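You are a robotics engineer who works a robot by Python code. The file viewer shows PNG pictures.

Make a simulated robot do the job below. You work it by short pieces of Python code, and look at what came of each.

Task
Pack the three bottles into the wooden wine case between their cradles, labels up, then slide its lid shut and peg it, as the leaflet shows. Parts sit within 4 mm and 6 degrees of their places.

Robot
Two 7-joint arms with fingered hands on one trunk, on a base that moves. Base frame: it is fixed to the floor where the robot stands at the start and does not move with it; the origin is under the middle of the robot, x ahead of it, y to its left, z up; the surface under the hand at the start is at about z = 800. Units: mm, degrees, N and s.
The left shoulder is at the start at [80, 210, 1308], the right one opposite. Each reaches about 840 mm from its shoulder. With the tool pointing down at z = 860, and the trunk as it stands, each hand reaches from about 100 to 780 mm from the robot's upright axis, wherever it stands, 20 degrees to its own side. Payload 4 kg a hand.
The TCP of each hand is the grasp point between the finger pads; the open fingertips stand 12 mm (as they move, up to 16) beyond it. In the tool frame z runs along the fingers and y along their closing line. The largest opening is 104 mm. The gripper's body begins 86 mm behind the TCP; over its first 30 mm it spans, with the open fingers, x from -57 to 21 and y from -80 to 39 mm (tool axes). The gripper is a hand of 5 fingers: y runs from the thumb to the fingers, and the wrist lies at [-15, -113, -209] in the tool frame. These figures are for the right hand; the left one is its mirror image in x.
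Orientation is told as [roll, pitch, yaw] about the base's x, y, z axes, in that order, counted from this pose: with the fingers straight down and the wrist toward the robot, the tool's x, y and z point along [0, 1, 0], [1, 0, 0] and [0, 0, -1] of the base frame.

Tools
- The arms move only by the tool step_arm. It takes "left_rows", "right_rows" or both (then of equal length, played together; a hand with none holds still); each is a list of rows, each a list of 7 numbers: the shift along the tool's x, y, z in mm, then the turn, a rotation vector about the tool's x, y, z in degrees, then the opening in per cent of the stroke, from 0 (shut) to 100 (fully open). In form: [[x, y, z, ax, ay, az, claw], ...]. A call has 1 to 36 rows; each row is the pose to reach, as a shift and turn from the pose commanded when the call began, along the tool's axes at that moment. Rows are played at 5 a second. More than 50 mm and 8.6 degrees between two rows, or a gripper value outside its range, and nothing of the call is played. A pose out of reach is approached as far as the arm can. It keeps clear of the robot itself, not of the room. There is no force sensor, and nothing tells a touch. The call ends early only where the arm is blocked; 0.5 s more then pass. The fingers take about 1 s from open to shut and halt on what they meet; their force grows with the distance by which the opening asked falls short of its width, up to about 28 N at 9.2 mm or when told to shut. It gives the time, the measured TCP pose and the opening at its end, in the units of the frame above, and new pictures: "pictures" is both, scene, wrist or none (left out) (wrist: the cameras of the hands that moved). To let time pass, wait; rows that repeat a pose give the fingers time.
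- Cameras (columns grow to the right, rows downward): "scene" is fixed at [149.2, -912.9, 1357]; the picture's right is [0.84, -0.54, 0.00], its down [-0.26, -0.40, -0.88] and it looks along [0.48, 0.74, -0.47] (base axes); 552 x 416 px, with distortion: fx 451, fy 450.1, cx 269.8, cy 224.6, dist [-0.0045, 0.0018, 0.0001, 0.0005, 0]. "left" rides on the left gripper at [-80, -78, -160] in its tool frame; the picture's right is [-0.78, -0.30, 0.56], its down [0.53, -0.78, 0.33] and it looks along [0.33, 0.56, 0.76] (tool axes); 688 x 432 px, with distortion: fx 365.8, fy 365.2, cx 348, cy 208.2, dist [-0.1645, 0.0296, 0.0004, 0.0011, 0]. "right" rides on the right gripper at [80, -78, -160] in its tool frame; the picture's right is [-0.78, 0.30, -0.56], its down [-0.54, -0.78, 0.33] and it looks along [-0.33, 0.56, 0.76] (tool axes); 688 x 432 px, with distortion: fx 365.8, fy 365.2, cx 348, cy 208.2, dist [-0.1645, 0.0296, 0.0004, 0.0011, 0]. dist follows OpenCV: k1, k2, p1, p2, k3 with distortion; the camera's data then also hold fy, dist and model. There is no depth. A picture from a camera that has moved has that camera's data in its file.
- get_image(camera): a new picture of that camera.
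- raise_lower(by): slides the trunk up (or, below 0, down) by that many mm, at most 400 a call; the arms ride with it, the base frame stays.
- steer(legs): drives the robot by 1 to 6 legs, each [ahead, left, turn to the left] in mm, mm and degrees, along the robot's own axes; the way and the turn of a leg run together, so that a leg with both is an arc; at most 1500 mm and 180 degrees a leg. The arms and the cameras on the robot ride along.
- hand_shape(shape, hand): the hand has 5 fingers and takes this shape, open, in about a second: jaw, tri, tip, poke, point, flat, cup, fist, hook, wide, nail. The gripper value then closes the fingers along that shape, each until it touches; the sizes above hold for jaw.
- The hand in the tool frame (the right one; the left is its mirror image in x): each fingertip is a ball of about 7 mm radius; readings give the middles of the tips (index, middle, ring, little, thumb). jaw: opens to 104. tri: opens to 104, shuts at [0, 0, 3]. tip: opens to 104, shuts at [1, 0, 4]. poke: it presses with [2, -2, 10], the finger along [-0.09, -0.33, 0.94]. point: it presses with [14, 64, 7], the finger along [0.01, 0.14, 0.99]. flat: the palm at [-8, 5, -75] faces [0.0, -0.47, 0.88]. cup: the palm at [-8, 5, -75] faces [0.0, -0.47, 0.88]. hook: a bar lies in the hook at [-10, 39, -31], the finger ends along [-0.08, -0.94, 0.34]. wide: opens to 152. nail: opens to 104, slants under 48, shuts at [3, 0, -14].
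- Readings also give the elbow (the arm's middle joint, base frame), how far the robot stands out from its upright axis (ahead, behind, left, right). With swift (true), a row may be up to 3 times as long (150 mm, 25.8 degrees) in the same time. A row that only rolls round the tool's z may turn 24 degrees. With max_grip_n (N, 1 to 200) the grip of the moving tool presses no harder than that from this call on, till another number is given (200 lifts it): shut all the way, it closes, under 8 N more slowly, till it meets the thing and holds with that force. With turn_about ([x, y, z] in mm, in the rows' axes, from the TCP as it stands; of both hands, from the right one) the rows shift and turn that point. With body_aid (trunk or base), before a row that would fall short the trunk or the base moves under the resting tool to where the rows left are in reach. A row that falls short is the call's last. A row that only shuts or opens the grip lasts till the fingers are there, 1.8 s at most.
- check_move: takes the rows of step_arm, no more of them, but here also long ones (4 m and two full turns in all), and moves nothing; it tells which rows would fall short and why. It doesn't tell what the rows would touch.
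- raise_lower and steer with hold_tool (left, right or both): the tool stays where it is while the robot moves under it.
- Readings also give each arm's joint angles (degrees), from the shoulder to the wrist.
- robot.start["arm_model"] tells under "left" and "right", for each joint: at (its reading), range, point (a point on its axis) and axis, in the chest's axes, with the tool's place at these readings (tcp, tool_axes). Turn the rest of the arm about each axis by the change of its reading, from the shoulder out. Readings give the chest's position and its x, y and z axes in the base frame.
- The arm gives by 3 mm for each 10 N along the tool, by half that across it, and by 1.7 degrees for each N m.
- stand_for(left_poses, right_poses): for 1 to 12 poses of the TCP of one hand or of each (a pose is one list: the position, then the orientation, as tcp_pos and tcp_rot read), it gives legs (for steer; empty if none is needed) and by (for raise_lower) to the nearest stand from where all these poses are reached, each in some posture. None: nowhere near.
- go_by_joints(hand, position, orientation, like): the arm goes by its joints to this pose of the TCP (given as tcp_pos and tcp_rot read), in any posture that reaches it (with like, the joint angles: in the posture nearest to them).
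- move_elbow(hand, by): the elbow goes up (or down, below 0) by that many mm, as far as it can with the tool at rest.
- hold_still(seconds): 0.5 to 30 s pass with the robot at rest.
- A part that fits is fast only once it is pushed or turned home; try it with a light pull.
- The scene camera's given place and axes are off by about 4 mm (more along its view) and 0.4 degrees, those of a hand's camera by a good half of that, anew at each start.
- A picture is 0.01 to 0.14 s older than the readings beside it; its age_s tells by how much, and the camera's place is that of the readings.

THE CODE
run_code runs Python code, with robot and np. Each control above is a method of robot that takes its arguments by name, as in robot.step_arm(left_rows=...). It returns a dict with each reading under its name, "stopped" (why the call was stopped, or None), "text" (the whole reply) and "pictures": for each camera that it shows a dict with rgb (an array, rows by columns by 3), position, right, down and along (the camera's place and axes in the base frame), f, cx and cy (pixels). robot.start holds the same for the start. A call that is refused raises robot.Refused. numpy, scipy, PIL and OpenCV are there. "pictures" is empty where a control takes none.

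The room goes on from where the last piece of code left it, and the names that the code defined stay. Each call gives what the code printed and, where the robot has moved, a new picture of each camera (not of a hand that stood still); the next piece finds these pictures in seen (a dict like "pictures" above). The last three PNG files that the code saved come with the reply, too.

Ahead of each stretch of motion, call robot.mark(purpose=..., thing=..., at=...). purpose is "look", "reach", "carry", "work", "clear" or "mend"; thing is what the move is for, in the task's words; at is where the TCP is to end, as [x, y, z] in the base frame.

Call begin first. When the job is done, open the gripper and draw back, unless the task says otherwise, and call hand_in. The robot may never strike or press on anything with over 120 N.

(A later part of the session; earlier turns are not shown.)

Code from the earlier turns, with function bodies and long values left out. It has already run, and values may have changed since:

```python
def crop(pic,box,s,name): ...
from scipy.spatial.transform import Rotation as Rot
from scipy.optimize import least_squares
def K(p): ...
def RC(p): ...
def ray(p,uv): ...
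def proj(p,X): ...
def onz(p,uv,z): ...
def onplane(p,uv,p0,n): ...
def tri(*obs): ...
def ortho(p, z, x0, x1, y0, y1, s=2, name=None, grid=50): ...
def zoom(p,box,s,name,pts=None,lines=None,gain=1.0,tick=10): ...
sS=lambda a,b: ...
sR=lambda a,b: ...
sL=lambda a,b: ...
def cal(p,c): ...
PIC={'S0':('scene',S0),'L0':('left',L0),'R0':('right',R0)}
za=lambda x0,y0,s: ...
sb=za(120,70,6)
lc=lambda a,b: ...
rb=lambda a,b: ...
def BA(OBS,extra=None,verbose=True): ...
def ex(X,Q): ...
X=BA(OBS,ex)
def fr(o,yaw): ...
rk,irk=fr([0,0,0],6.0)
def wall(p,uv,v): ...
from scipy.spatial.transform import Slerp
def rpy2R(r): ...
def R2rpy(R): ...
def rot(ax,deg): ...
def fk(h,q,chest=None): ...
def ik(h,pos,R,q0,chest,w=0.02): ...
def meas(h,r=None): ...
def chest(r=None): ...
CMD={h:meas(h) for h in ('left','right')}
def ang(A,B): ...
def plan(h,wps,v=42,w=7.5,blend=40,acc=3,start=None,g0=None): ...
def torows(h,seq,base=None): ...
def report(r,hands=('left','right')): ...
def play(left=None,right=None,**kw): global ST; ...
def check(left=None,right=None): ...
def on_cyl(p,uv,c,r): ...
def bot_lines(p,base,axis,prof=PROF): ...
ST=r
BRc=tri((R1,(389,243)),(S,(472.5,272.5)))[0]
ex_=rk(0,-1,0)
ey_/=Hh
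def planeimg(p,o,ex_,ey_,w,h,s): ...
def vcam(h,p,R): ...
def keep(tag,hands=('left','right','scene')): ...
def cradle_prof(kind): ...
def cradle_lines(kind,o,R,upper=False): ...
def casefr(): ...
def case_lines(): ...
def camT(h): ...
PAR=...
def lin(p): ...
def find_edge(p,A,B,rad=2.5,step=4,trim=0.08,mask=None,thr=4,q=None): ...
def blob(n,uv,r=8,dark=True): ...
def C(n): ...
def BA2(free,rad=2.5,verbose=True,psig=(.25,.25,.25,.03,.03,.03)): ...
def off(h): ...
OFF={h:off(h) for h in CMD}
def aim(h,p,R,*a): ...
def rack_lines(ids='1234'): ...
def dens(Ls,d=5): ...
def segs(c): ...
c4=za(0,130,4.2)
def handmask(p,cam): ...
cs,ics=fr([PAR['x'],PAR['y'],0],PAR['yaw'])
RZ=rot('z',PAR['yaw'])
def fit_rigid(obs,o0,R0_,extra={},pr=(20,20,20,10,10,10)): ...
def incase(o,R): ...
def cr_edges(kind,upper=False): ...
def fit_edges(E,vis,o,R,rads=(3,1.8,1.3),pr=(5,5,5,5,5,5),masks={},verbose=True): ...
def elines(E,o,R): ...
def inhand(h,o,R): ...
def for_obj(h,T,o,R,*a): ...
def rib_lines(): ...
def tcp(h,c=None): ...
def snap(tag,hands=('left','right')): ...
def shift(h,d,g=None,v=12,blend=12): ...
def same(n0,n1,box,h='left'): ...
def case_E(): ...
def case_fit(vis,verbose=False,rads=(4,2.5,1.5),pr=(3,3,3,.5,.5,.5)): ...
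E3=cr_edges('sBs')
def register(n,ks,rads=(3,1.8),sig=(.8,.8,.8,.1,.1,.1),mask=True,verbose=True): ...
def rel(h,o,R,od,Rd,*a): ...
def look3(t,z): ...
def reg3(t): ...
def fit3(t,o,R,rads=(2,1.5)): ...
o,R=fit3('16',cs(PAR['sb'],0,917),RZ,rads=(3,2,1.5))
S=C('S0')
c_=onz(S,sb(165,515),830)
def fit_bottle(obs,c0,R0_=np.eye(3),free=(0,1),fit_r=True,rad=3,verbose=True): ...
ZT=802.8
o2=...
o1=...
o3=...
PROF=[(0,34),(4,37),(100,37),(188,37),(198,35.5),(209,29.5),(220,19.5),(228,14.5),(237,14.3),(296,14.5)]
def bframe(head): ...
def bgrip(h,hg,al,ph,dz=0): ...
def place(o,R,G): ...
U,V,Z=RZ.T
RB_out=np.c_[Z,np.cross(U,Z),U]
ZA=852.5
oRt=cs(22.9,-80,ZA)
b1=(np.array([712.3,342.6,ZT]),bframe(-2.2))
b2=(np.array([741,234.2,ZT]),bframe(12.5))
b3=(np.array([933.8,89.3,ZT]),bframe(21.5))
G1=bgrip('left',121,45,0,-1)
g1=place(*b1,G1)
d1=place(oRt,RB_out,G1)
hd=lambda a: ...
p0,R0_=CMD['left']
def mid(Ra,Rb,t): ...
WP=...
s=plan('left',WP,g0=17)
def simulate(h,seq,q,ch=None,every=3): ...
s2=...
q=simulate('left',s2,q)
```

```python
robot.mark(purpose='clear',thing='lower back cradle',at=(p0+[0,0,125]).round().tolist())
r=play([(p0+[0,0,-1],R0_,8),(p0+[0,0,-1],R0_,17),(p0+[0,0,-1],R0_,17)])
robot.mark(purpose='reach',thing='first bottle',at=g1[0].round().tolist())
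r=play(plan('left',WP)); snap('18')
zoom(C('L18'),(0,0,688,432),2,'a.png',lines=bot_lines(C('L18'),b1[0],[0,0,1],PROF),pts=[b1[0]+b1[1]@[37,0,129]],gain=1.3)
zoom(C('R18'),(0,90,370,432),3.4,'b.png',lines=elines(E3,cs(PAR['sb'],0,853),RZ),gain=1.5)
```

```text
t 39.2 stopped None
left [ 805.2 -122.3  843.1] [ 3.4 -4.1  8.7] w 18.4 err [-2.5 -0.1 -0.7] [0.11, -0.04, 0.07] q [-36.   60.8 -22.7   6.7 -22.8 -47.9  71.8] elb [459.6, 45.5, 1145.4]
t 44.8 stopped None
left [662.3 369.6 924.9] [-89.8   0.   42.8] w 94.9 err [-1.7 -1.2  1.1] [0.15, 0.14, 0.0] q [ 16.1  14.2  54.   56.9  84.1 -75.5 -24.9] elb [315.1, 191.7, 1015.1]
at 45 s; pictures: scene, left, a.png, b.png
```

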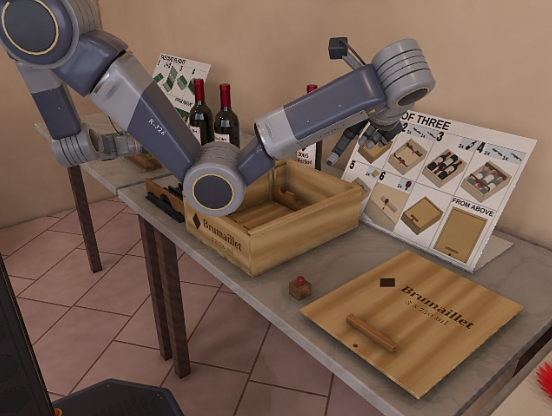

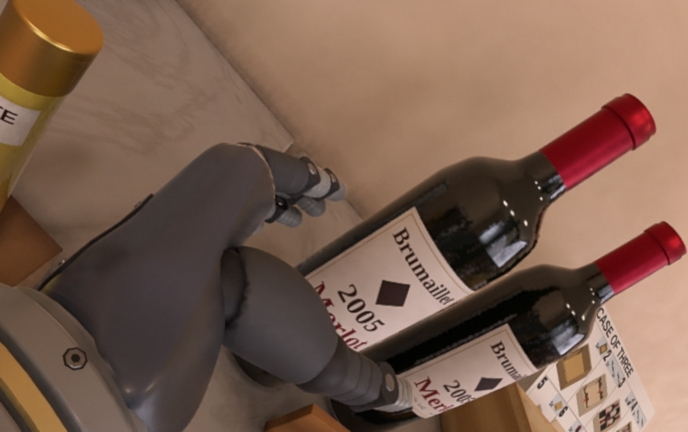

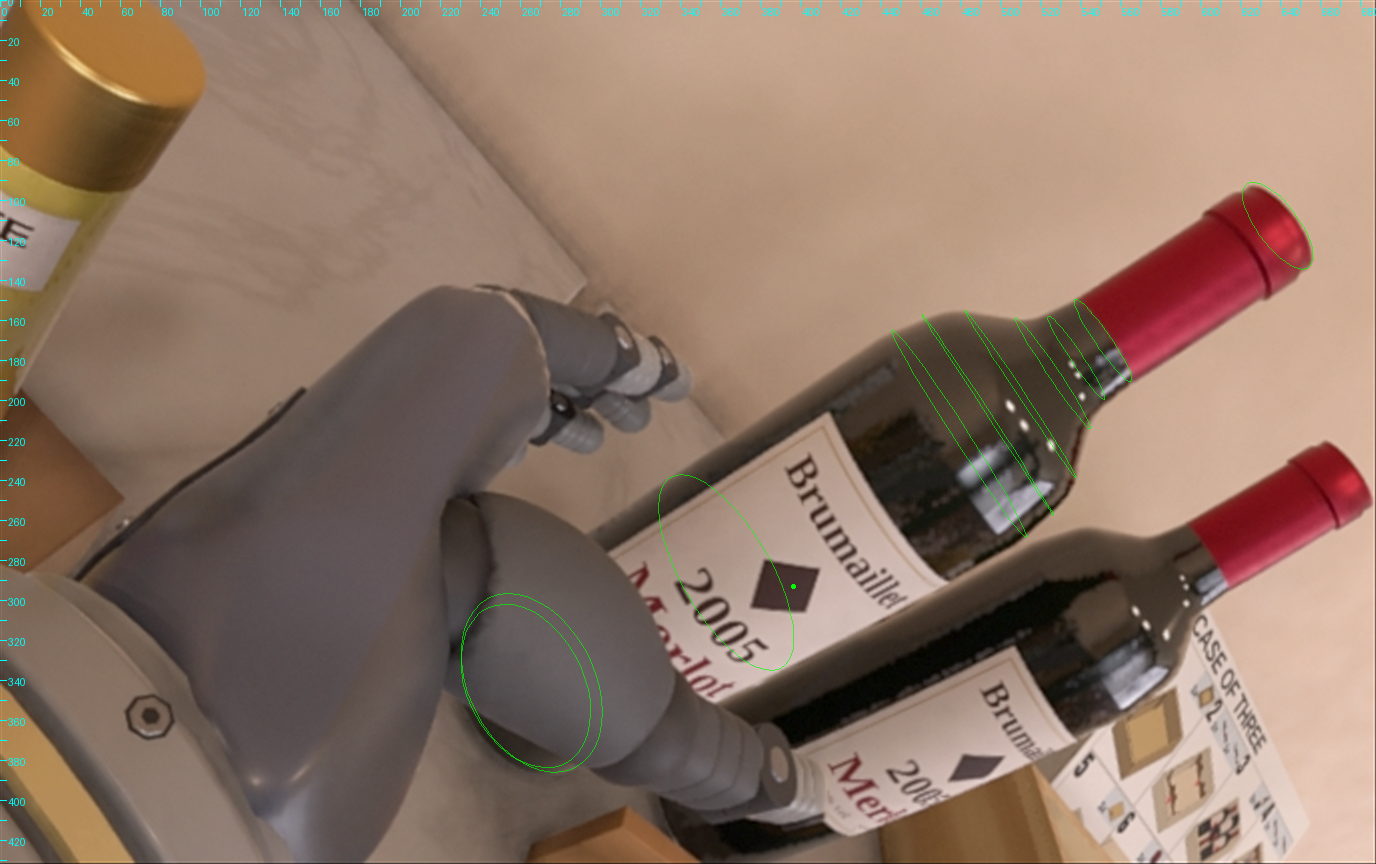

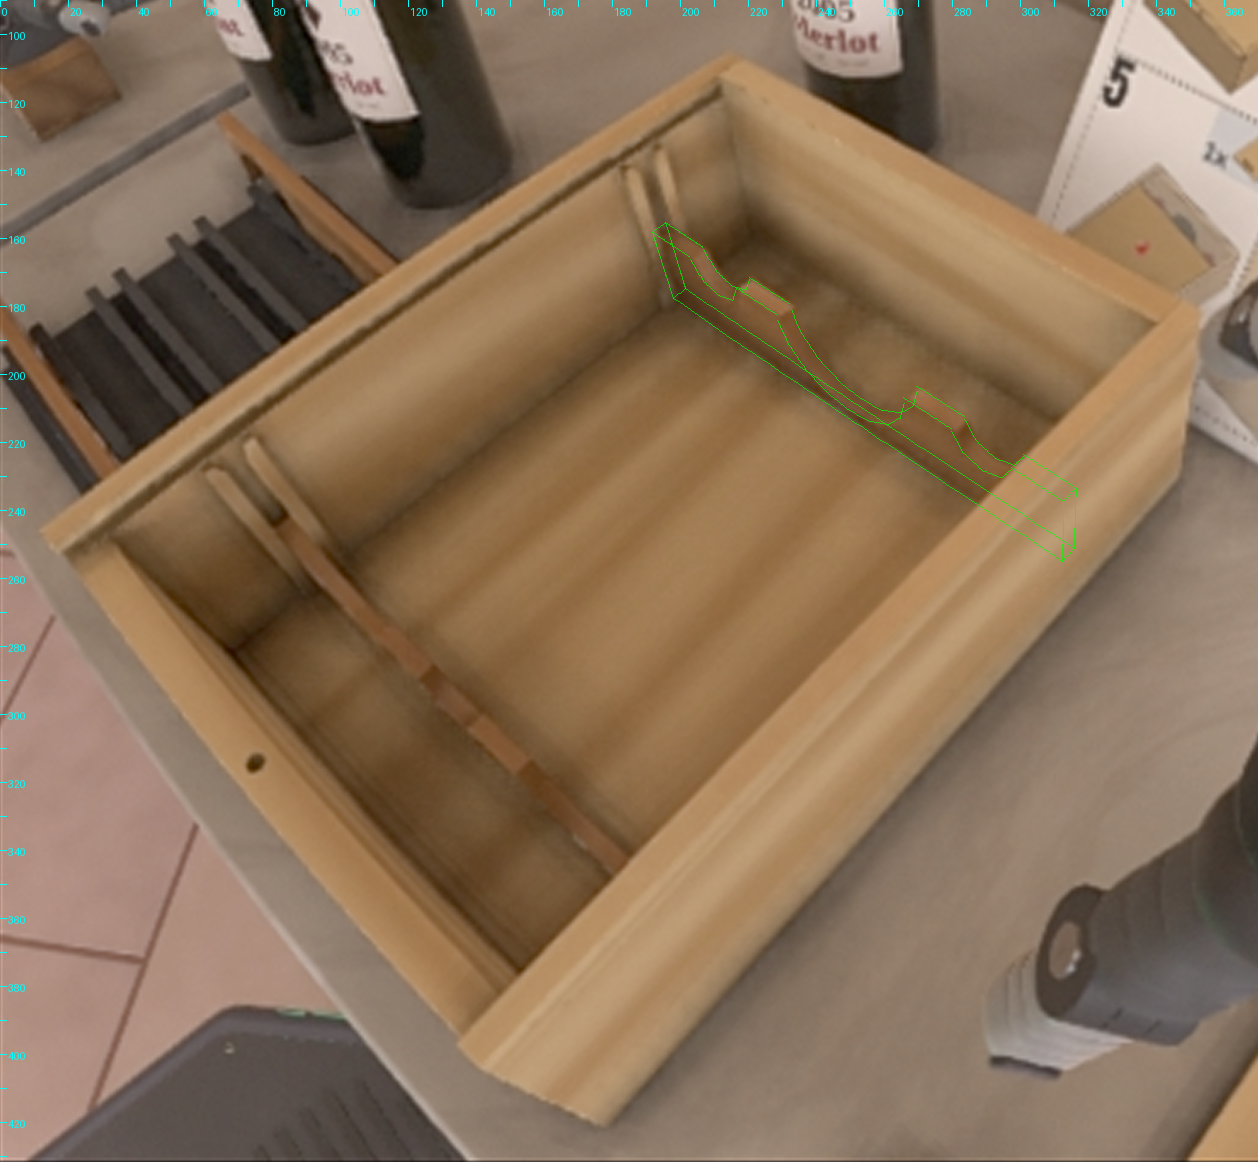

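```python
print(ST['left_fingertips'])
o1b,_=fit_bottle([('L18',1,100,185,37),('L18',-1,165,188,37),('L18',1,240,280,14.0),('L18',-1,240,280,14.0),('L2',1,130,180,37),('L2',1,240,270,14.),('L2',-1,240,270,14.),('L3',1,100,180,37),('L3',-1,150,180,37),('L0',1,240,280,14.),('L0',-1,260,280,14.)],b1[0]); print(o1b)
def diamond(n,uv,r):
    return blob(n,uv,r)
for o_ in (b1[0],o1b): print(on_cyl(C('L18'),blob('L18',(392,293),22),o_,37.2),on_cyl(C('L3'),blob('L3',(91,176),18),o_,37.2))
print(tri((C('L18'),blob('L18',(392,293),22)),(C('L3'),blob('L3',(91,176),18))))
o2b,_=fit_bottle([('L18',1,120,185,37),('L18',1,240,280,14.0),('L18',-1,240,280,14.0),('L0',1,240,280,14.),('L0',-1,240,280,14.),('L2',1,30,170,37),('L2',-1,60,170,37),('R2',1,20,170,37)],b2[0]); print(o2b,on_cyl(C('L18'),blob('L18',(488,384),16),o2b,37.2))
print('tube top',tri((C('L18'),(57,22)),(C('S0'),sb(142,325))))
```

```text
[[-6.0, 59.4, 3.0], [11.3, 58.7, 4.1], [27.7, 59.9, 1.8], [43.0, 58.0, -19.4], [0.1, -59.1, 0.2]]
dr -0.22 [('L18', 1, 100, 32, -0.3), ('L18', -1, 165, 8, 0.1), ('L18', 1, 240, 17, -0.3), ('L18', -1, 240, 17, 0.5), ('L2', 1, 130, 15, 0.6), ('L2', 1, 240, 7, -0.5), ('L2', -1, 240, 2, 0.1), ('L3', 1, 100, 28, 0.0), ('L3', -1, 150, 6, -0.1), ('L0', 1, 240, 8, -0.0), ('L0', -1, 260, 4, -0.2)]
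[711.6 342.5 802.8]
(np.float64(-4.464239396686072), np.float64(929.5281633499422)) (np.float64(-2.145742315920864), np.float64(931.8364904543809))
(np.float64(-5.062718671490356), np.float64(929.8041952495087)) (np.float64(-0.8922908502525043), np.float64(932.0951415576349))
(array([675.8, 345.4, 930.4]), [1.1, 1.1])
dr -0.81 [('L18', 1, 120, 12, -0.9), ('L18', 1, 240, 14, -0.0), ('L18', -1, 240, 13, 0.6), ('L0', 1, 240, 8, 0.3), ('L0', -1, 240, 8, 0.0), ('L2', 1, 30, 33, 0.3), ('L2', -1, 60, 27, -0.5), ('R2', 1, 20, 18, -0.2)]
[740.3 234.  802.8] (np.float64(8.480825892669495), np.float64(930.1235554675523))
tube top (array([582.3, 506.2, 944. ]), [1.7, 1.7])
at 45 s; pictures: none, as the robot has not moved
```

```python
b1=(np.array([712.,342.5,ZT]),bframe(-3.5)); g1=place(*b1,G1)
OFF['left']=(np.array([-1.2,-0.4,0.6]),np.eye(3))
s=plan('left',[aim('left',g1[0]-22*g1[1][:,2],g1[1],100,20),aim('left',g1[0],g1[1],90,12)],blend=20)
s+=[(s[-1][0],s[-1][1],78),(s[-1][0],s[-1][1],0)]
r=play(s,max_grip_n=200); print(r['left_fingertips']); snap('19',('left',))
zoom(C('L19'),(100,0,688,432),2.3,'a.png',lines=bot_lines(C('L19'),b1[0],[0,0,1],PROF),pts=[b1[0]+b1[1]@[37,0,128]],gain=1.3)
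```

```text
t 51.0 stopped None
left [710.  343.  924.5] [-89.9   0.1  41.6] w 70.8 err [-2.5 -0.6  1.3] [0.01, 0.14, 0.1] q [ 11.7  17.7  52.4  53.4  84.5 -69.7 -26.6] elb [334.9, 190.0, 1017.1]
[[-6.1, 41.8, 4.2], [10.9, 41.2, 3.5], [28.5, 41.5, 0.6], [43.1, 42.9, -12.4], [-1.1, -43.3, 2.9]]
at 51 s; pictures: scene, left, a.png
```

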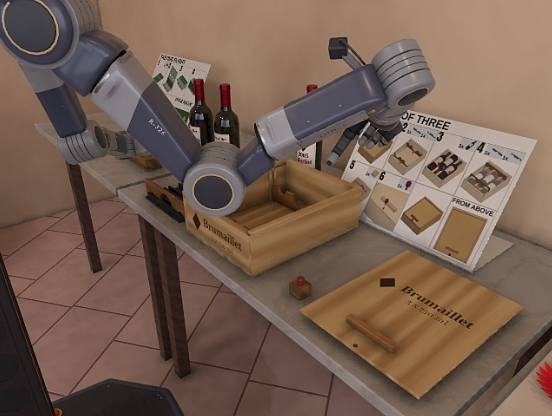

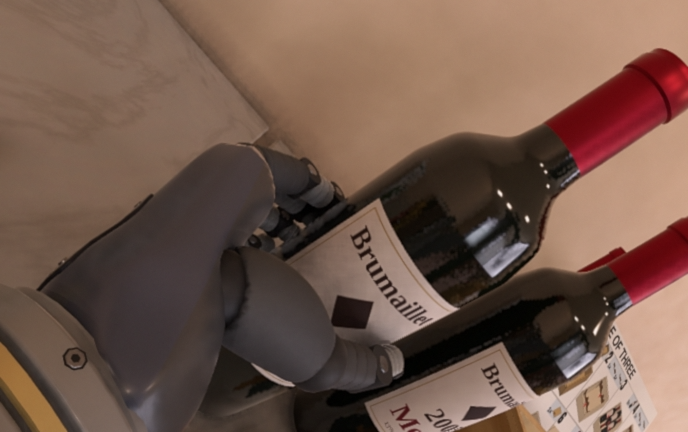

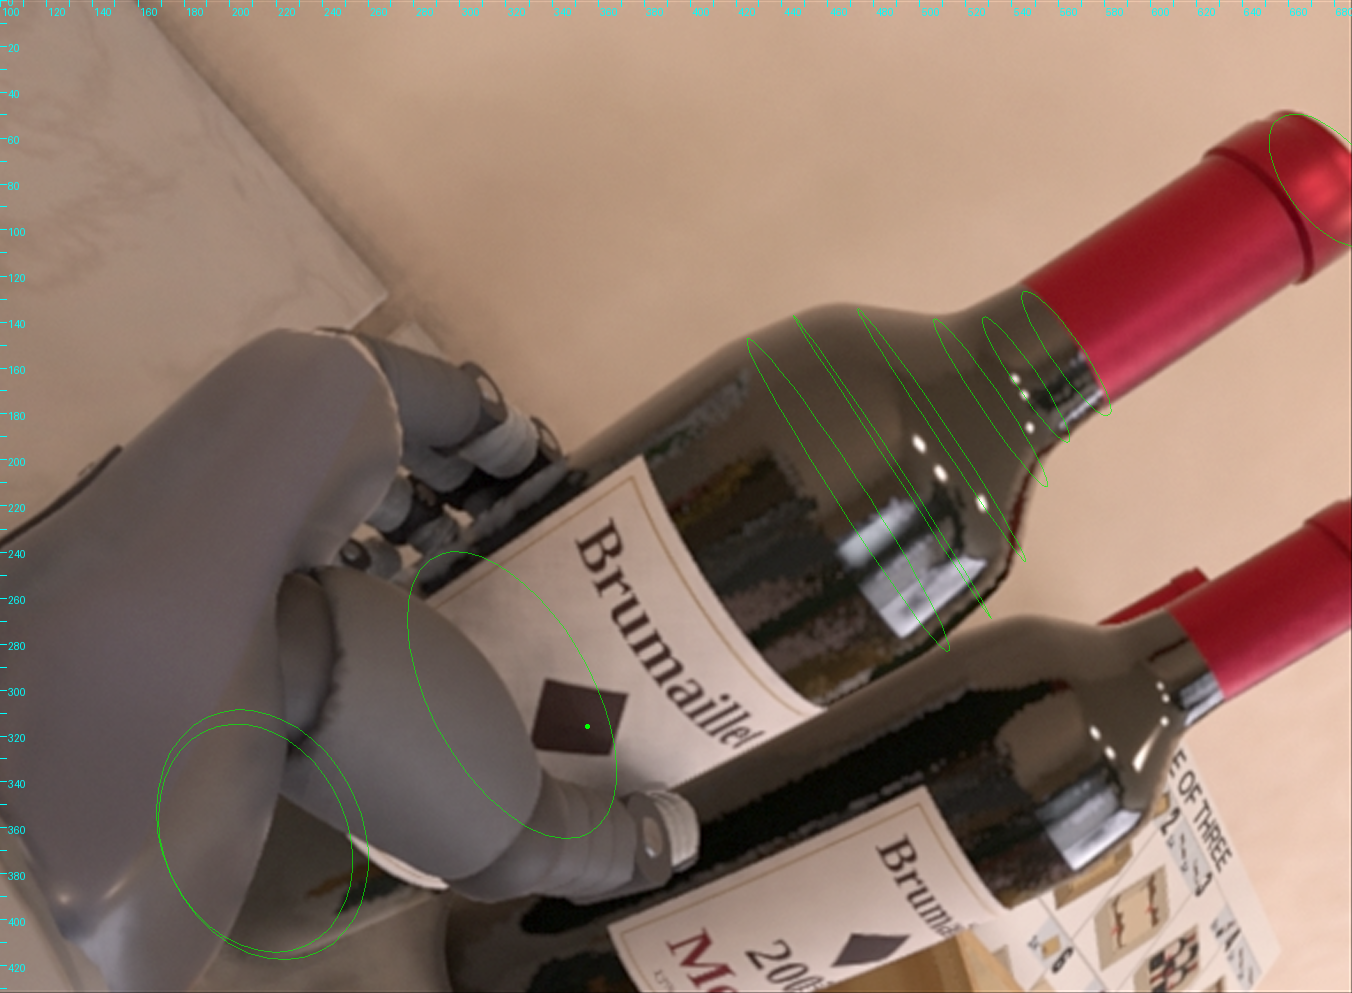

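```python
robot.mark(purpose='carry',thing='first bottle',at=d1[0].round().tolist())
pA,RA=tcp('left'); c0=CMD['left'][0].copy()
r=play(shift('left',[0,0,35],v=12)); snap('20',('left',)); print(r['left_fingertips'])
pB,RB_=tcp('left'); print('before',pA-c0,'after',pB-CMD['left'][0],Rot.from_matrix(RB_@RA.T).as_rotvec(degrees=True).round(2).tolist())
print(blob('L19',(351,312),26),blob('L20',(351,312),26))
```

```text
t 53.3 stopped None
left [710.8 343.4 958.6] [-89.8   0.2  41.5] w 58.1 err [-1.7 -0.2  0.4] [0.02, 0.28, -0.0] q [  7.8  14.9  51.7  63.5  85.1 -67.3 -18.2] elb [319.8, 182.7, 1016.3]
[[-5.2, 39.2, 3.1], [11.4, 39.9, 3.4], [26.9, 40.5, 0.4], [42.8, 41.4, -12.0], [0.8, -40.7, 3.1]]
before [-2.   1.1  0.9] after [-1.3 -0.5  0.5] [0.01, 0.12, 0.01]
(np.float64(349.25490502231753), np.float64(315.0806932727428)) (np.float64(345.1314555745124), np.float64(317.13267487038024))
at 53 s; pictures: scene, left
```

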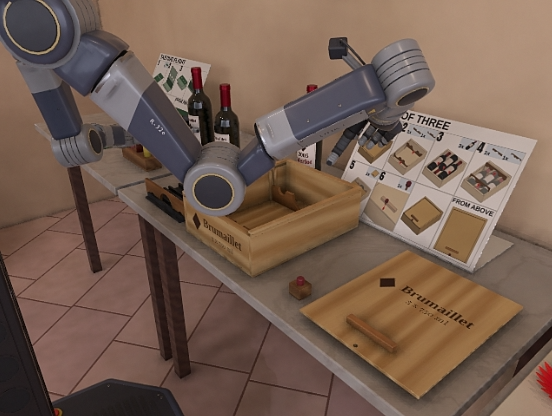

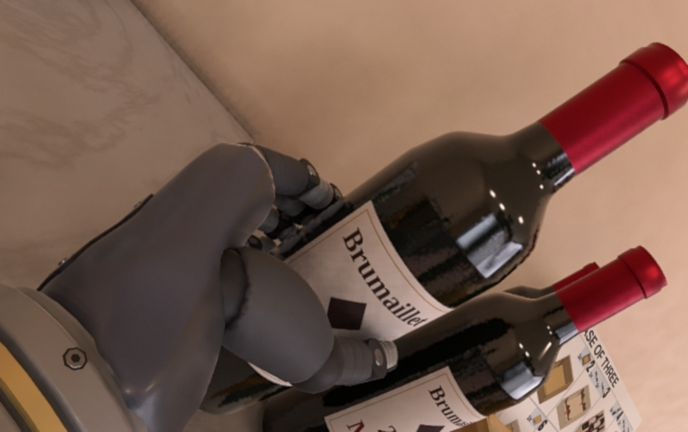

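```python
zoom(C('L19'),(230,130,470,400),4.2,'a.png',gain=1.4); zoom(C('L20'),(230,130,470,400),4.2,'b.png',gain=1.4)
def cylpt(h,az,r=37.2): return np.array([r*np.cos(np.radians(az)),r*np.sin(np.radians(az)),h])
def cyl_coords(q,uv,o,R,r=37.2):
    c,d=ray(q,uv); c=R.T@(c-o); d=R.T@d; a=d[0]**2+d[1]**2; b=2*(c[:2]@d[:2]); cc=c[:2]@c[:2]-r*r
    t=(-b-np.sqrt(b*b-4*a*cc))/(2*a); Xp=c+t*d; return round(float(np.degrees(np.arctan2(Xp[1],Xp[0]))),1),round(float(Xp[2]),1)
for n,dz in (('L19',0),('L20',33)):
    o,R=fit_bottle([(n,1,150,186,37),(n,-1,172,188,37),(n,1,238,278,14.1),(n,-1,238,278,14.1)],b1[0]+[0,0,dz],b1[1],free=(0,1,3,4),fit_r=False,rad=5)
    p,Rt=tcp('left',PIC[n][1]); a=Rt.T@R[:,2]; c=Rt.T@(o-p); print(n,'axis at x=0',(c-a*c[0]/a[0]).round(1),'dir deg',np.degrees(a).round(1))
```

```text
dr 0.0 [('L19', 1, 150, 16, 0.1), ('L19', -1, 172, 7, -0.1), ('L19', 1, 238, 23, -0.2), ('L19', -1, 238, 23, 0.2)]
L19 axis at x=0 [0.  1.5 3.4] dir deg [-57.3  -0.5  -1.3]
dr 0.0 [('L20', 1, 150, 15, -0.1), ('L20', -1, 172, 7, -0.1), ('L20', 1, 238, 20, 0.1), ('L20', -1, 238, 21, 0.0)]
L20 axis at x=0 [ 0.  -0.3 -1.8] dir deg [-57.2   2.5   2.5]
at 53 s; pictures: a.png, b.png
```

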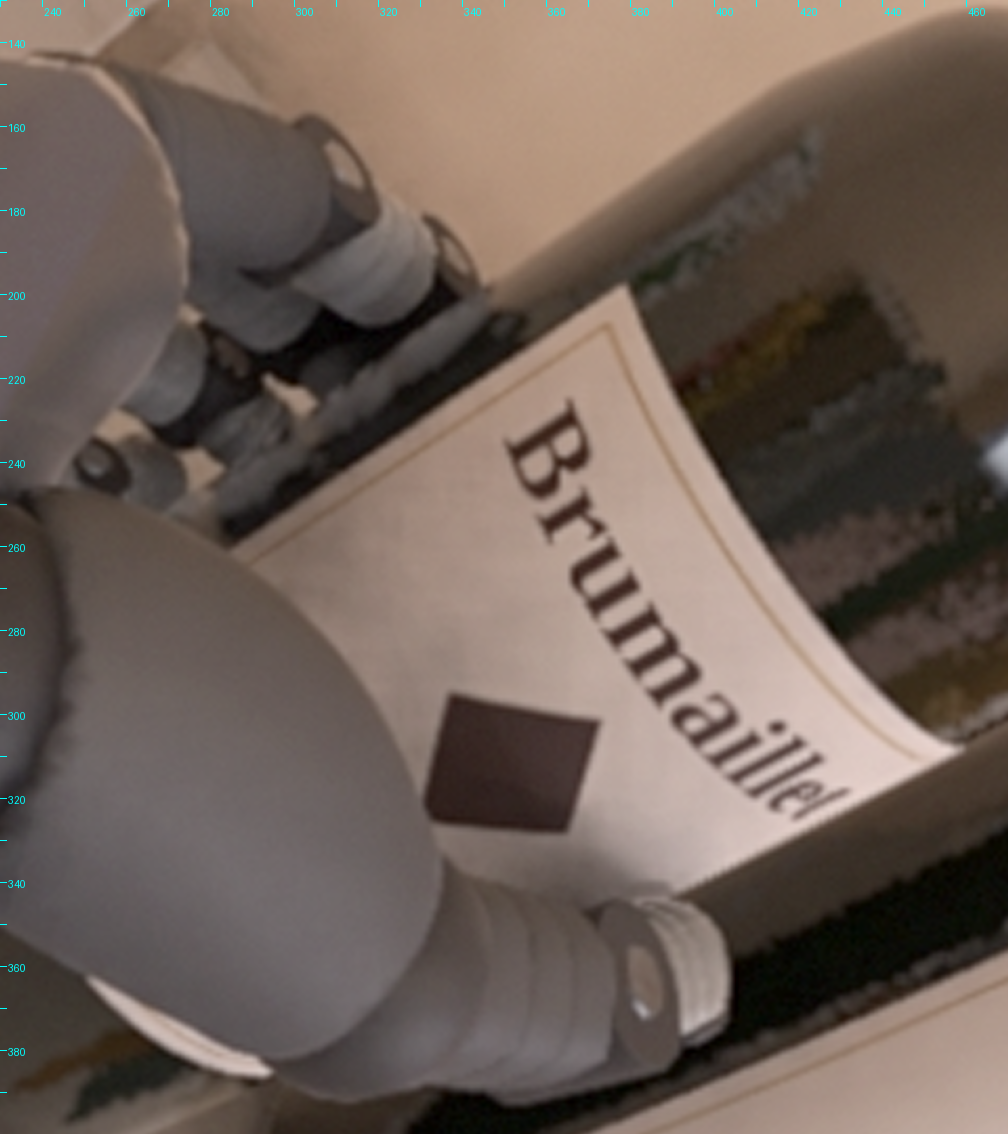

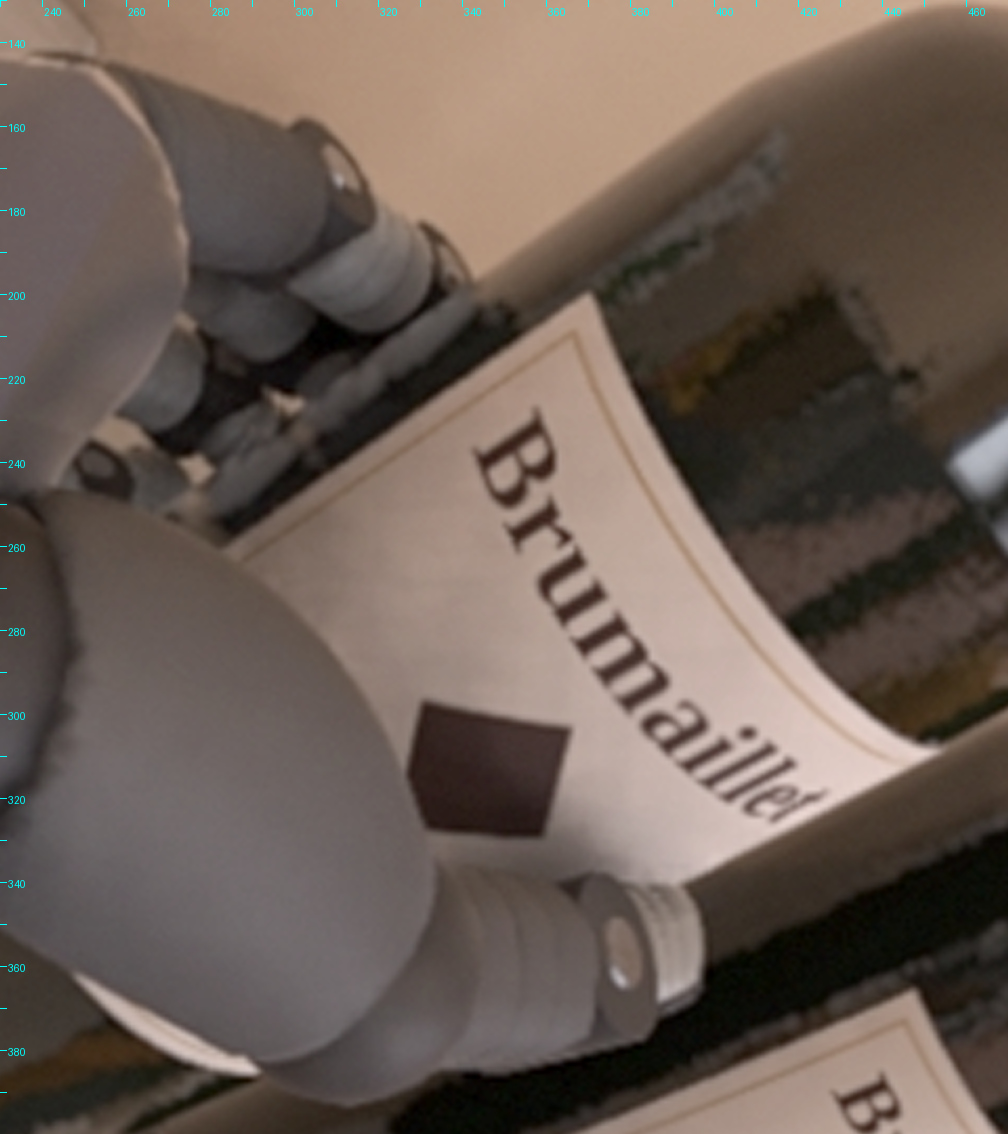

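```python
a19=za(230,130,4.2); q=C('L19')
o19,R19=fit_bottle([('L19',1,150,186,37),('L19',-1,172,188,37),('L19',1,238,278,14.1),('L19',-1,238,278,14.1)],b1[0],b1[1],free=(0,1),fit_r=False,rad=4); print(o19)
print('corners',[cyl_coords(q,a19(*p),o19,R19) for p in [(626,283),(963,748),(240,545),(690,888)]],'diamond',[cyl_coords(q,a19(*p),o19,R19) for p in [(451,692),(601,720),(568,833),(422,820)]])
print('capsule',[cyl_coords(q,za(100,0,2.3)(*p),o19,R19,14.2) for p in [(1060,320),(1090,365),(1230,150),(1290,210)]])
q=C('L2'); aL2=za(0,0,3.3); print('b2',[cyl_coords(q,aL2(*p),np.array([740.7,234.1,ZT]),bframe(12)) for p in [(795,14),(1094,291),(1050,410),(960,462)]])
BP=dict(r=37.1,ht=156.5,hb=63.,aw=57.,hd=128.,dh=11.,da=13.5,hc=237.,hr=281.,rn=14.1)
def bottle_segs(q,o,R,bp=None):
    bp=bp or BP; E={}; c=R.T@(q['position']-o); D=np.hypot(c[0],c[1]); az0=np.degrees(np.arctan2(c[1],c[0])); r=bp['r']
    wrap=lambda a:(a+180)%360-180
    vis=lambda az,rr,m=12:abs(wrap(az-az0))<np.degrees(np.arccos(min(.99,rr/D)))-m
    for sd in (1,-1):
        for nm,h0,h1,rr in (('bodyLo',12,62,r-.3),('bodyMid',62,156,r-.3),('bodyHi',158,186,r-.3),('neck',239,279,bp['rn'])):
            a=az0+sd*np.degrees(np.arccos(min(.99,rr/D))); E['%s%+d'%(nm,sd)]=[(cylpt(h0,a,rr),cylpt(h1,a,rr))]
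        if vis(sd*bp['aw'],r): E['side%+d'%sd]=[(cylpt(bp['hb'],sd*bp['aw'],r),cylpt(bp['ht'],sd*bp['aw'],r))]
    A=np.linspace(-bp['aw'],bp['aw'],13)
    for nm,h in (('top',bp['ht']),('bot',bp['hb'])): E[nm]=[(cylpt(h,a,r),cylpt(h,b,r)) for a,b in zip(A[:-1],A[1:]) if vis(a,r) and vis(b,r)]
    dm=[cylpt(bp['hd']+bp['dh'],0,r),cylpt(bp['hd'],bp['da'],r),cylpt(bp['hd']-bp['dh'],0,r),cylpt(bp['hd'],-bp['da'],r)]
    if vis(0,r,20): E['dia']=[(dm[i],dm[(i+1)%4]) for i in range(4)]
    A=az0+np.linspace(-60,60,6); E['cap']=[(cylpt(bp['hc'],a,bp['rn']),cylpt(bp['hc'],b,bp['rn'])) for a,b in zip(A[:-1],A[1:])]
    return E
def fit_b(vis,o,R,rads=(4,2.5,1.6),pr=(6,6,6,4,4,6),verbose=True,pivot=125,freep=()):
    Q={n:C(n) for n in vis}; o=np.array(o,float)
    for rad in rads:
        ob=[]
        for n,ks in vis.items():
            E=bottle_segs(Q[n],o,R)
            for k in ks:
                k,tr=(k,(0,1)) if isinstance(k,str) else (k[0],k[1:]); sg=E.get(k,[])
                for j,(A,B) in enumerate(sg):
                    t0,t1=tr
                    if len(sg)>1:
                        if not(t0<=(j+.5)/len(sg)<=t1): continue
                        t0,t1=0,1
                    f=find_edge(PIC[n][1],o+R@(A+t0*(B-A)),o+R@(A+t1*(B-A)),rad=rad,q=Q[n],trim=.15 if len(sg)>1 else .04)
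                    if f: ob.append((n,k,j,t0+(t1-t0)*np.array([x[0] for x in f]),np.array([x[1] for x in f]),np.array([x[2] for x in f]),len(sg)))
        def pose(x):
            R2=R@Rot.from_rotvec(np.radians(x[3:6])).as_matrix(); return o+R[:,2]*pivot+R@x[:3]-R2[:,2]*pivot,R2
        def ers(x):
            oo,RR=pose(x); bp=dict(BP); bp.update({k:BP[k]+v for k,v in zip(freep,x[6:])}); EE={n:bottle_segs(Q[n],o,R,bp) for n in vis}; out=[]
            for n,k,j,t,uv,nr,m in ob:
                sg=EE[n].get(k,[]); 
                if j>=len(sg): out.append(np.zeros(len(t))); continue
                A,B=sg[j]; out.append(((proj(Q[n],oo+(A+np.outer(t,B-A))@RR.T)-uv)*nr).sum(1))
            return out
        def res(x): return np.concatenate([e/((.8 if b[1][:4]=='body' else .4)*np.sqrt(max(1,len(e)/3))) for e,b in zip(ers(x),ob)]+[x[:6]/np.array(pr),x[6:]/5])
        s=least_squares(res,np.zeros(6+len(freep)),loss='soft_l1',f_scale=1.5); er=ers(s.x); o,R=pose(s.x)
        for k,v in zip(freep,s.x[6:]): BP[k]+=v
    if verbose:
        d={}
        for e,b in zip(er,ob): d.setdefault((b[0],b[1]),[]).extend(e)
        print('sd',np.sqrt(np.diag(np.linalg.inv(s.jac.T@s.jac))).round(2).tolist(),[(k[0],k[1],len(v),round(float(np.mean(v)),1)) for k,v in d.items()])
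    return o,R
def blines(n,o,R): return dens([o+np.array(s)@R.T for v in bottle_segs(C(n),o,R).values() for s in v])
```

```text
dr 0.0 [('L19', 1, 150, 13, -0.2), ('L19', -1, 172, 7, -0.5), ('L19', 1, 238, 23, -0.2), ('L19', -1, 238, 22, 0.7)]
[712.8 344.1 802.8]
code49:6: RuntimeWarning: invalid value encountered in sqrt
  t=(-b-np.sqrt(b*b-4*a*cc))/(2*a); Xp=c+t*d; return round(float(np.degrees(np.arctan2(Xp[1],Xp[0]))),1),round(float(Xp[2]),1)
corners [(-58.8, 162.3), (nan, nan), (-58.5, 108.2), (nan, nan)] diamond [(-15.7, 126.7), (-0.2, 138.5), (15.4, 126.7), (0.2, 115.0)]
capsule [(-34.8, 236.8), (4.5, 236.8), (-81.2, 282.0), (-9.6, 280.6)]
b2 [(57.8, 164.1), (57.1, 66.5), (7.9, 62.0), (-35.2, 64.3)]
at 53 s; pictures: none, as the robot has not moved
```

```python
BP.update(ht=163,hb=64,aw=58,hd=127.3,dh=11.8,da=15.5,hc=237)
VH=[('bodyMid+1',.85,1),'bodyHi+1',('bodyHi-1',.5,1),'neck+1','neck-1',('side-1',.5,1),('top',0,.9),('dia',0,.5),'cap']
oo,RR=fit_b({'L18':[('bodyMid+1',.3,1),'bodyHi+1',('bodyHi-1',.5,1),'neck+1','neck-1',('side-1',.3,1),'top','dia','cap'],'L19':VH,'L3':['bodyHi+1','neck+1','top','dia',('side+1',.4,1)],'L2':['bodyHi+1','bodyHi-1','top','cap',('side+1',.7,1)]},b1[0],b1[1],pr=(3,3,.05,.02,.02,5),freep=('ht','aw','hd','dh','da','hc','r'))
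print(oo,np.degrees(np.arctan2(-RR[1,0],-RR[0,0])),{k:round(v,1) for k,v in BP.items()})
def bh(h,n,o,R):
    p,Rt=tcp(h,PIC[n][1]); a=Rt.T@R[:,2]; c=Rt.T@(o-p); xb=Rt.T@R[:,0]
    print(n,'h at tcp',round(-c[0]/a[0],1),'axis y,z',(c-a*c[0]/a[0])[1:].round(1),'dir y,z deg',np.degrees(np.arcsin(a[1:])).round(1),'label deg',round(np.degrees(np.arctan2(-xb[1],-xb[2])),1)); return c,Rt.T@R
for n,dz in (('L19',0),('L20',31)):
    o,R=fit_b({n:VH},oo+[0,0,dz],RR); TB=bh('left',n,o,R)
zoom(C('L20'),(200,0,688,432),2.6,'a.png',lines=blines('L20',o,R),gain=1.3)
```

```text
sd [0.15, 0.1, 0.05, 0.02, 0.02, 0.2, 0.07, 0.26, 0.15, 0.28, 0.38, 0.07, 0.12] [('L18', 'bodyMid+1', 2, 0.5), ('L18', 'bodyHi+1', 5, -1.5), ('L18', 'bodyHi-1', 2, -1.2), ('L18', 'neck-1', 12, -1.2), ('L18', 'side-1', 27, 0.6), ('L18', 'top', 22, 0.3), ('L18', 'dia', 16, -0.1), ('L18', 'cap', 10, 0.1), ('L19', 'bodyMid+1', 7, 0.0), ('L19', 'bodyHi+1', 3, 0.1), ('L19', 'bodyHi-1', 1, 0.9), ('L19', 'neck+1', 5, 0.8), ('L19', 'side-1', 16, -0.5), ('L19', 'top', 26, -0.1), ('L19', 'dia', 8, -0.3), ('L19', 'cap', 12, -0.4), ('L3', 'bodyHi+1', 10, 0.6), ('L3', 'top', 6, -0.9), ('L3', 'dia', 14, 0.3), ('L3', 'side+1', 22, -0.2), ('L2', 'bodyHi+1', 9, 1.1), ('L2', 'bodyHi-1', 7, -0.7), ('L2', 'top', 1, 1.2), ('L2', 'cap', 10, 0.7), ('L2', 'side+1', 9, 0.2)]
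[713.  343.2 802.8] -3.1995912121994285 {'r': np.float64(37.2), 'ht': np.float64(162.2), 'hb': 64, 'aw': np.float64(57.3), 'hd': np.float64(127.0), 'dh': np.float64(11.8), 'da': np.float64(15.3), 'hc': np.float64(237.0), 'hr': 281.0, 'rn': 14.1}
sd [0.28, 0.21, 0.05, 0.1, 0.15, 0.36] [('L19', 'bodyMid+1', 7, -0.5), ('L19', 'bodyHi+1', 10, 0.4), ('L19', 'bodyHi-1', 7, -0.5), ('L19', 'neck+1', 22, -0.7), ('L19', 'neck-1', 22, 0.6), ('L19', 'side-1', 25, 0.6), ('L19', 'top', 26, 0.0), ('L19', 'dia', 15, 0.3), ('L19', 'cap', 13, -0.1)]
L19 h at tcp 121.6 axis y,z [0.2 0.1] dir y,z deg [0.5 1.1] label deg 44.1
sd [0.27, 0.21, 0.05, 0.11, 0.16, 0.36] [('L20', 'bodyMid+1', 7, -0.6), ('L20', 'bodyHi+1', 13, 0.4), ('L20', 'bodyHi-1', 7, -0.5), ('L20', 'neck+1', 23, -0.7), ('L20', 'neck-1', 23, 0.7), ('L20', 'side-1', 25, 0.7), ('L20', 'top', 26, 0.0), ('L20', 'dia', 14, 0.3), ('L20', 'cap', 13, -0.1)]
L20 h at tcp 123.7 axis y,z [ 1.1 -0.4] dir y,z deg [ 0.3 -0.5] label deg 44.6
at 53 s; pictures: a.png
```

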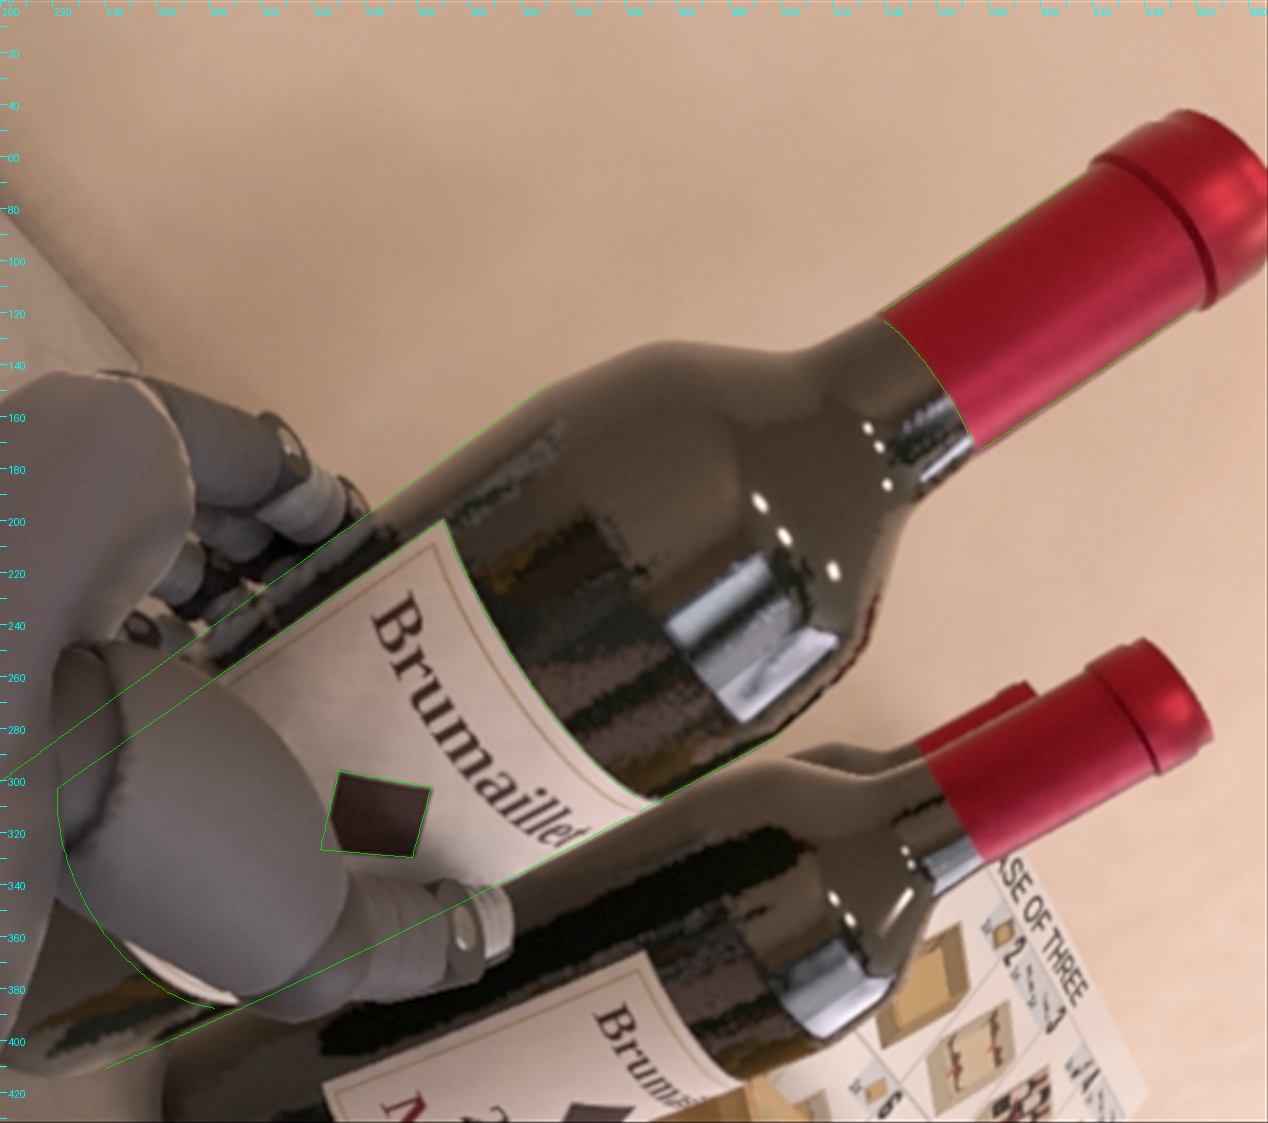

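```python
BP['rn']=14.35
# finger joints from earlier side views
p,Rt=tcp('left',PIC['L4'][1])
print('shut index PIP,DIP, thumb IP',[(Rt.T@(onplane(C('R4'),c4(*q),p+Rt[:,0]*xx,Rt[:,0])-p)).round(0).tolist() for q,xx in [((390,323),-14),((397,405),-13),((252,468),-9)]])
for n,pts in (('L4',[(326,200.5),(355,232.5)]),('L19',[(311.5,170),(338,189)]),('L18',[(311,166),(331,178)])):
    p,Rt=tcp('left',PIC[n][1]); print(n,[(Rt.T@(onplane(C(n),q,p+Rt[:,0]*-14,Rt[:,0])-p)).round(0).tolist() for q in pts])
```

```text
shut index PIP,DIP, thumb IP [[-14.0, 27.0, -32.0], [-13.0, 18.0, -9.0], [-9.0, -16.0, -17.0]]
L4 [[-14.0, 30.0, -29.0], [-14.0, 17.0, -10.0]]
L19 [[-14.0, 49.0, -33.0], [-14.0, 47.0, -10.0]]
L18 [[-14.0, 52.0, -32.0], [-14.0, 53.0, -14.0]]
at 53 s; pictures: none, as the robot has not moved
```

```python
def hand_spheres(h,t=41.):
    k=(t-8)/33.; out=[]
    def chain(pts,rs,n=3):
        for a,b,ra,rb in zip(pts[:-1],pts[1:],rs[:-1],rs[1:]):
            for s in np.linspace(0,1,n+1): out.append(np.r_[np.array(a)*(1-s)+np.array(b)*s,ra*(1-s)+rb*s])
    pip=min(28+21*k,57); dip=18+29*k if k<1 else 47+(t-41)*.6
    for x,dz,bu in ((-6,0,0),(11,0,6),(28,-3,4),(43,-16,0)):
        chain([(x-(4 if x<0 else -2),30,-80),(x,pip+bu,-33+dz*.7),(x,dip+bu*.6,-10+dz),(x,t,4+dz)],[11,9,8,7.2])
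    chain([(0,-t,3),(-1,-t-7+4*k,-17),(-1,-20-(t-8)*.55,-55),(0,-22-(t-8)*.2,-85)],[7.5,9.5,16,17])
    for x in (-5,20,42): chain([(x,22,-88),(x*.8,-10,-110),(x*.7+3,-35,-118)],[16,18,20])
    chain([(15,-50,-126),(15,-113,-209)],[44,46]); out.append(np.r_[-80,-78,-166,26]); out.append(np.r_[-55,-82,-168,14])
    A=np.array(out); 
    if h=='right': A[:,0]*=-1
    return A
def bottle_spheres():
    t=np.linspace(0,2*np.pi,16,endpoint=False); out=[]
    for hh in list(range(0,190,15))+[188,198,209,220,228,245,262,280,295]:
        r_=np.interp(hh,[x[0] for x in PROF],[x[1] for x in PROF])+(1 if hh>275 else 0); out+=[np.r_[r_*np.cos(a),r_*np.sin(a),hh,0] for a in t]
    return np.array(out)
BS=bottle_spheres()
def dbox(Q,lo,hi): d=np.maximum(np.array(lo)-Q,Q-np.array(hi)); return np.linalg.norm(np.maximum(d,0),axis=1)+np.minimum(d.max(1),0)
def dbottle(Q,o,R):
    l=(Q-o)@R; rr=np.hypot(l[:,0],l[:,1]); hs=np.r_[np.arange(0,295,2.),295]; pr=np.interp(hs,[x[0] for x in PROF],[x[1] for x in PROF])
    d=np.hypot(np.maximum(rr[:,None]-pr,0),l[:,2:3]-hs).min(1); ins=(l[:,2]>0)&(l[:,2]<295)&(rr<np.interp(l[:,2],hs,pr))
    return np.where(ins,rr-np.interp(l[:,2],hs,pr),d)
def dcradle(Qc,kind,top):
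    d=dbox(Qc,(-4,-122.3,top-45),(4,122.3,top))
    for c,r_ in zip((80,0,-80),[38,15.7,38] if kind=='BsB' else [15.7,38,15.7]):
        e=r_-np.hypot(Qc[:,1]-c,Qc[:,2]-top); d=np.maximum(d,np.where(e>0,np.hypot(e,np.maximum(abs(Qc[:,0])-4,0)),e))
    return d
WORLD={'b2':b2,'b3':b3}; RACK={'1','4'}
def dists(Q):
    Qc=ics(Q); Qr=irk(Q); D={'table':Q[:,2]-ZT+np.where(Qr[:,0]<470,1e3,0),'floor':dbox(Qc,(0,-133,800),(341,133,808.3)),'wallL':dbox(Qc,(0,123.1,800),(341,133,911.6)),'wallR':dbox(Qc,(0,-133,800),(341,-123.1,911.6)),
      'wallF':dbox(Qc,(0,-133,800),(15.7,133,898.4)),'wallB':dbox(Qc,(325.5,-133,800),(341,133,911.6)),'crF':dcradle(Qc-[PAR['sf'],0,0],'BsB',853.3),'crB':dcradle(Qc-[PAR['sb'],0,0],'sBs',853.3),
      'tubes':dbox(Q,(555,492,800),(610,640,946)),'roomwall':1075-Qr[:,0]+40}
    for i in RACK: D['c'+i]=dbox(Qr,(PAR['u'+i]-4,-1,800),(PAR['u'+i]+4,244,852.5))
    D['leaflet']=np.where((Qr[:,1]>-600)&(Qr[:,1]<-165),np.maximum(((Q-BRc)@np.cross(ex_,ey_))*np.sign(np.cross(ex_,ey_)@[-1,0,0]),Q[:,2]-1075),1e3)
    for k,(o,R) in WORLD.items(): D[k]=dbottle(Q,o,R)
    return D
def clear(h,seq,t=None,T=None,lim=25,q=None,skip=(),ch=None):
    best={}
    for i,(p,R,g) in enumerate(seq):
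        tt=t if t is not None else 7.5+g*.52; A=hand_spheres(h,tt); parts=[('hand',A[:,:3]@R.T+p,A[:,3])]
        if T is not None: parts.append(('held',(BS[:,:3]@T[1].T+T[0])@R.T+p,BS[:,3]))
        if q is not None:
            q,e=ik(h,p,R,q,ch or chest()); pts=fk(h,q,ch or chest())[2]; parts.append(('arm',np.linspace(pts[3],pts[5],7),np.linspace(58,44,7)))
            if e>2: best[('IK','fail')]=(-e,i)
        for nm,Q,r_ in parts:
            for k,d in dists(Q).items():
                m=(d-r_).min()
                if m<lim and k not in skip and m<best.get((nm,k),(1e9,))[0]: best[(nm,k)]=(round(float(m),1),i)
    print(len(seq),'rows; closest:',best); return q
def hand_for(T,o,R): Rt=R@T[1].T; return o-Rt@T[0],Rt
d1=hand_for(TB,oRt,RB_out); pc,Rc=CMD['left']
WP=[(pc+[-5,0,50],Rc,0),(pc+[-75,-30,105],Rc,0),((615,130,1065),mid(Rc,d1[1],.25),0),(d1[0]+[-10,60,160],mid(Rc,d1[1],.88),0),(d1[0]+[0,0,112]+V*6,d1[1],0,25)]
s=plan('left',WP,v=36,w=6); q=clear('left',s,41,TB,q=ST['left_joint angles']); print(q); check(s)
clear('left',[(d1[0]+[0,0,z],d1[1],0) for z in (80,60,40,20,0)],41,TB,lim=12); clear('left',[(d1[0],d1[1],0)],48,None,lim=12)
```

```text
24 rows; closest: {('held', 'wallL'): (20.8, 13)}
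[-28.4  49.1 -13.7  57.2  16.  -99.6 138.6]
24 rows: every row is in reach
left fingertips at the last pose, as now bent (base frame): [[679.0, -133.0, 935.0], [662.0, -135.0, 934.0], [645.0, -133.0, 937.0], [629.0, -127.0, 945.0], [680.0, -189.0, 991.0]]
5 rows; closest: {('held', 'wallR'): (6.1, 4), ('held', 'wallF'): (7.2, 4), ('held', 'wallB'): (7.6, 4), ('hand', 'wallR'): (3.3, 4), ('held', 'crF'): (0.2, 4), ('held', 'crB'): (2.0, 4), ('hand', 'table'): (11.3, 4), ('hand', 'floor'): (5.8, 4), ('held', 'floor'): (7.2, 4)}
1 rows; closest: {('hand', 'table'): (6.4, 0), ('hand', 'floor'): (0.9, 0), ('hand', 'wallR'): (-1.7, 0)}
at 53 s; pictures: scene
```

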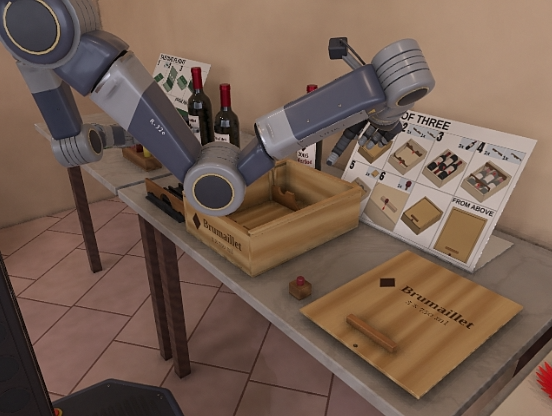

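```python
WP=[(pc+[-5,0,50],Rc,0),(pc+[-75,-30,110],Rc,0),((615,130,1078),mid(Rc,d1[1],.27),0),(d1[0]+[-10,60,165],mid(Rc,d1[1],.9),0),(d1[0]+[0,0,112]+V*4,d1[1],0,25)]
r=play(plan('left',WP,v=36,w=6)); print(r['left_fingertips']); snap('21')
p,Rt=tcp('left'); o,R=fit_b({'L21':VH},p+Rt@TB[0],Rt@TB[1],rads=(6,3,1.6)); TB2=bh('left','L21',o,R)
zoom(C('L21'),(150,0,688,432),2.4,'a.png',lines=blines('L21',o,R)+rib_lines(),gain=1.3); zoom(C('R21'),(0,0,420,432),2.6,'b.png',lines=bot_lines(C('R21'),o,R[:,2],PROF),gain=1.3)
```

```text
t 58.9 stopped None
left [ 677.5 -161.   966.6] [-0.3 44.5 96.5] w 56.8 err [-1.1 -0.2  1.6] [0.16, -0.36, -0.21] q [ -32.2   47.8   -6.5   59.    10.2 -100.8  136. ] elb [428.8, 80.7, 1090.5]
[[-6.0, 40.4, 3.6], [11.5, 40.9, 4.3], [26.7, 42.8, 0.3], [42.8, 41.4, -12.0], [-0.4, -37.6, 3.3]]
sd [0.29, 0.33, 0.06, 0.2, 0.22, 0.47] [('L21', 'bodyMid+1', 5, -0.3), ('L21', 'bodyHi+1', 1, 1.2), ('L21', 'bodyHi-1', 3, 0.4), ('L21', 'neck+1', 17, -0.0), ('L21', 'side-1', 8, 0.0), ('L21', 'top', 8, 0.0), ('L21', 'dia', 11, -0.0), ('L21', 'cap', 12, 0.0)]
L21 h at tcp 123.0 axis y,z [4.7 1. ] dir y,z deg [-2.8 -3.1] label deg 51.8
at 59 s; pictures: scene, left, a.png, b.png
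```

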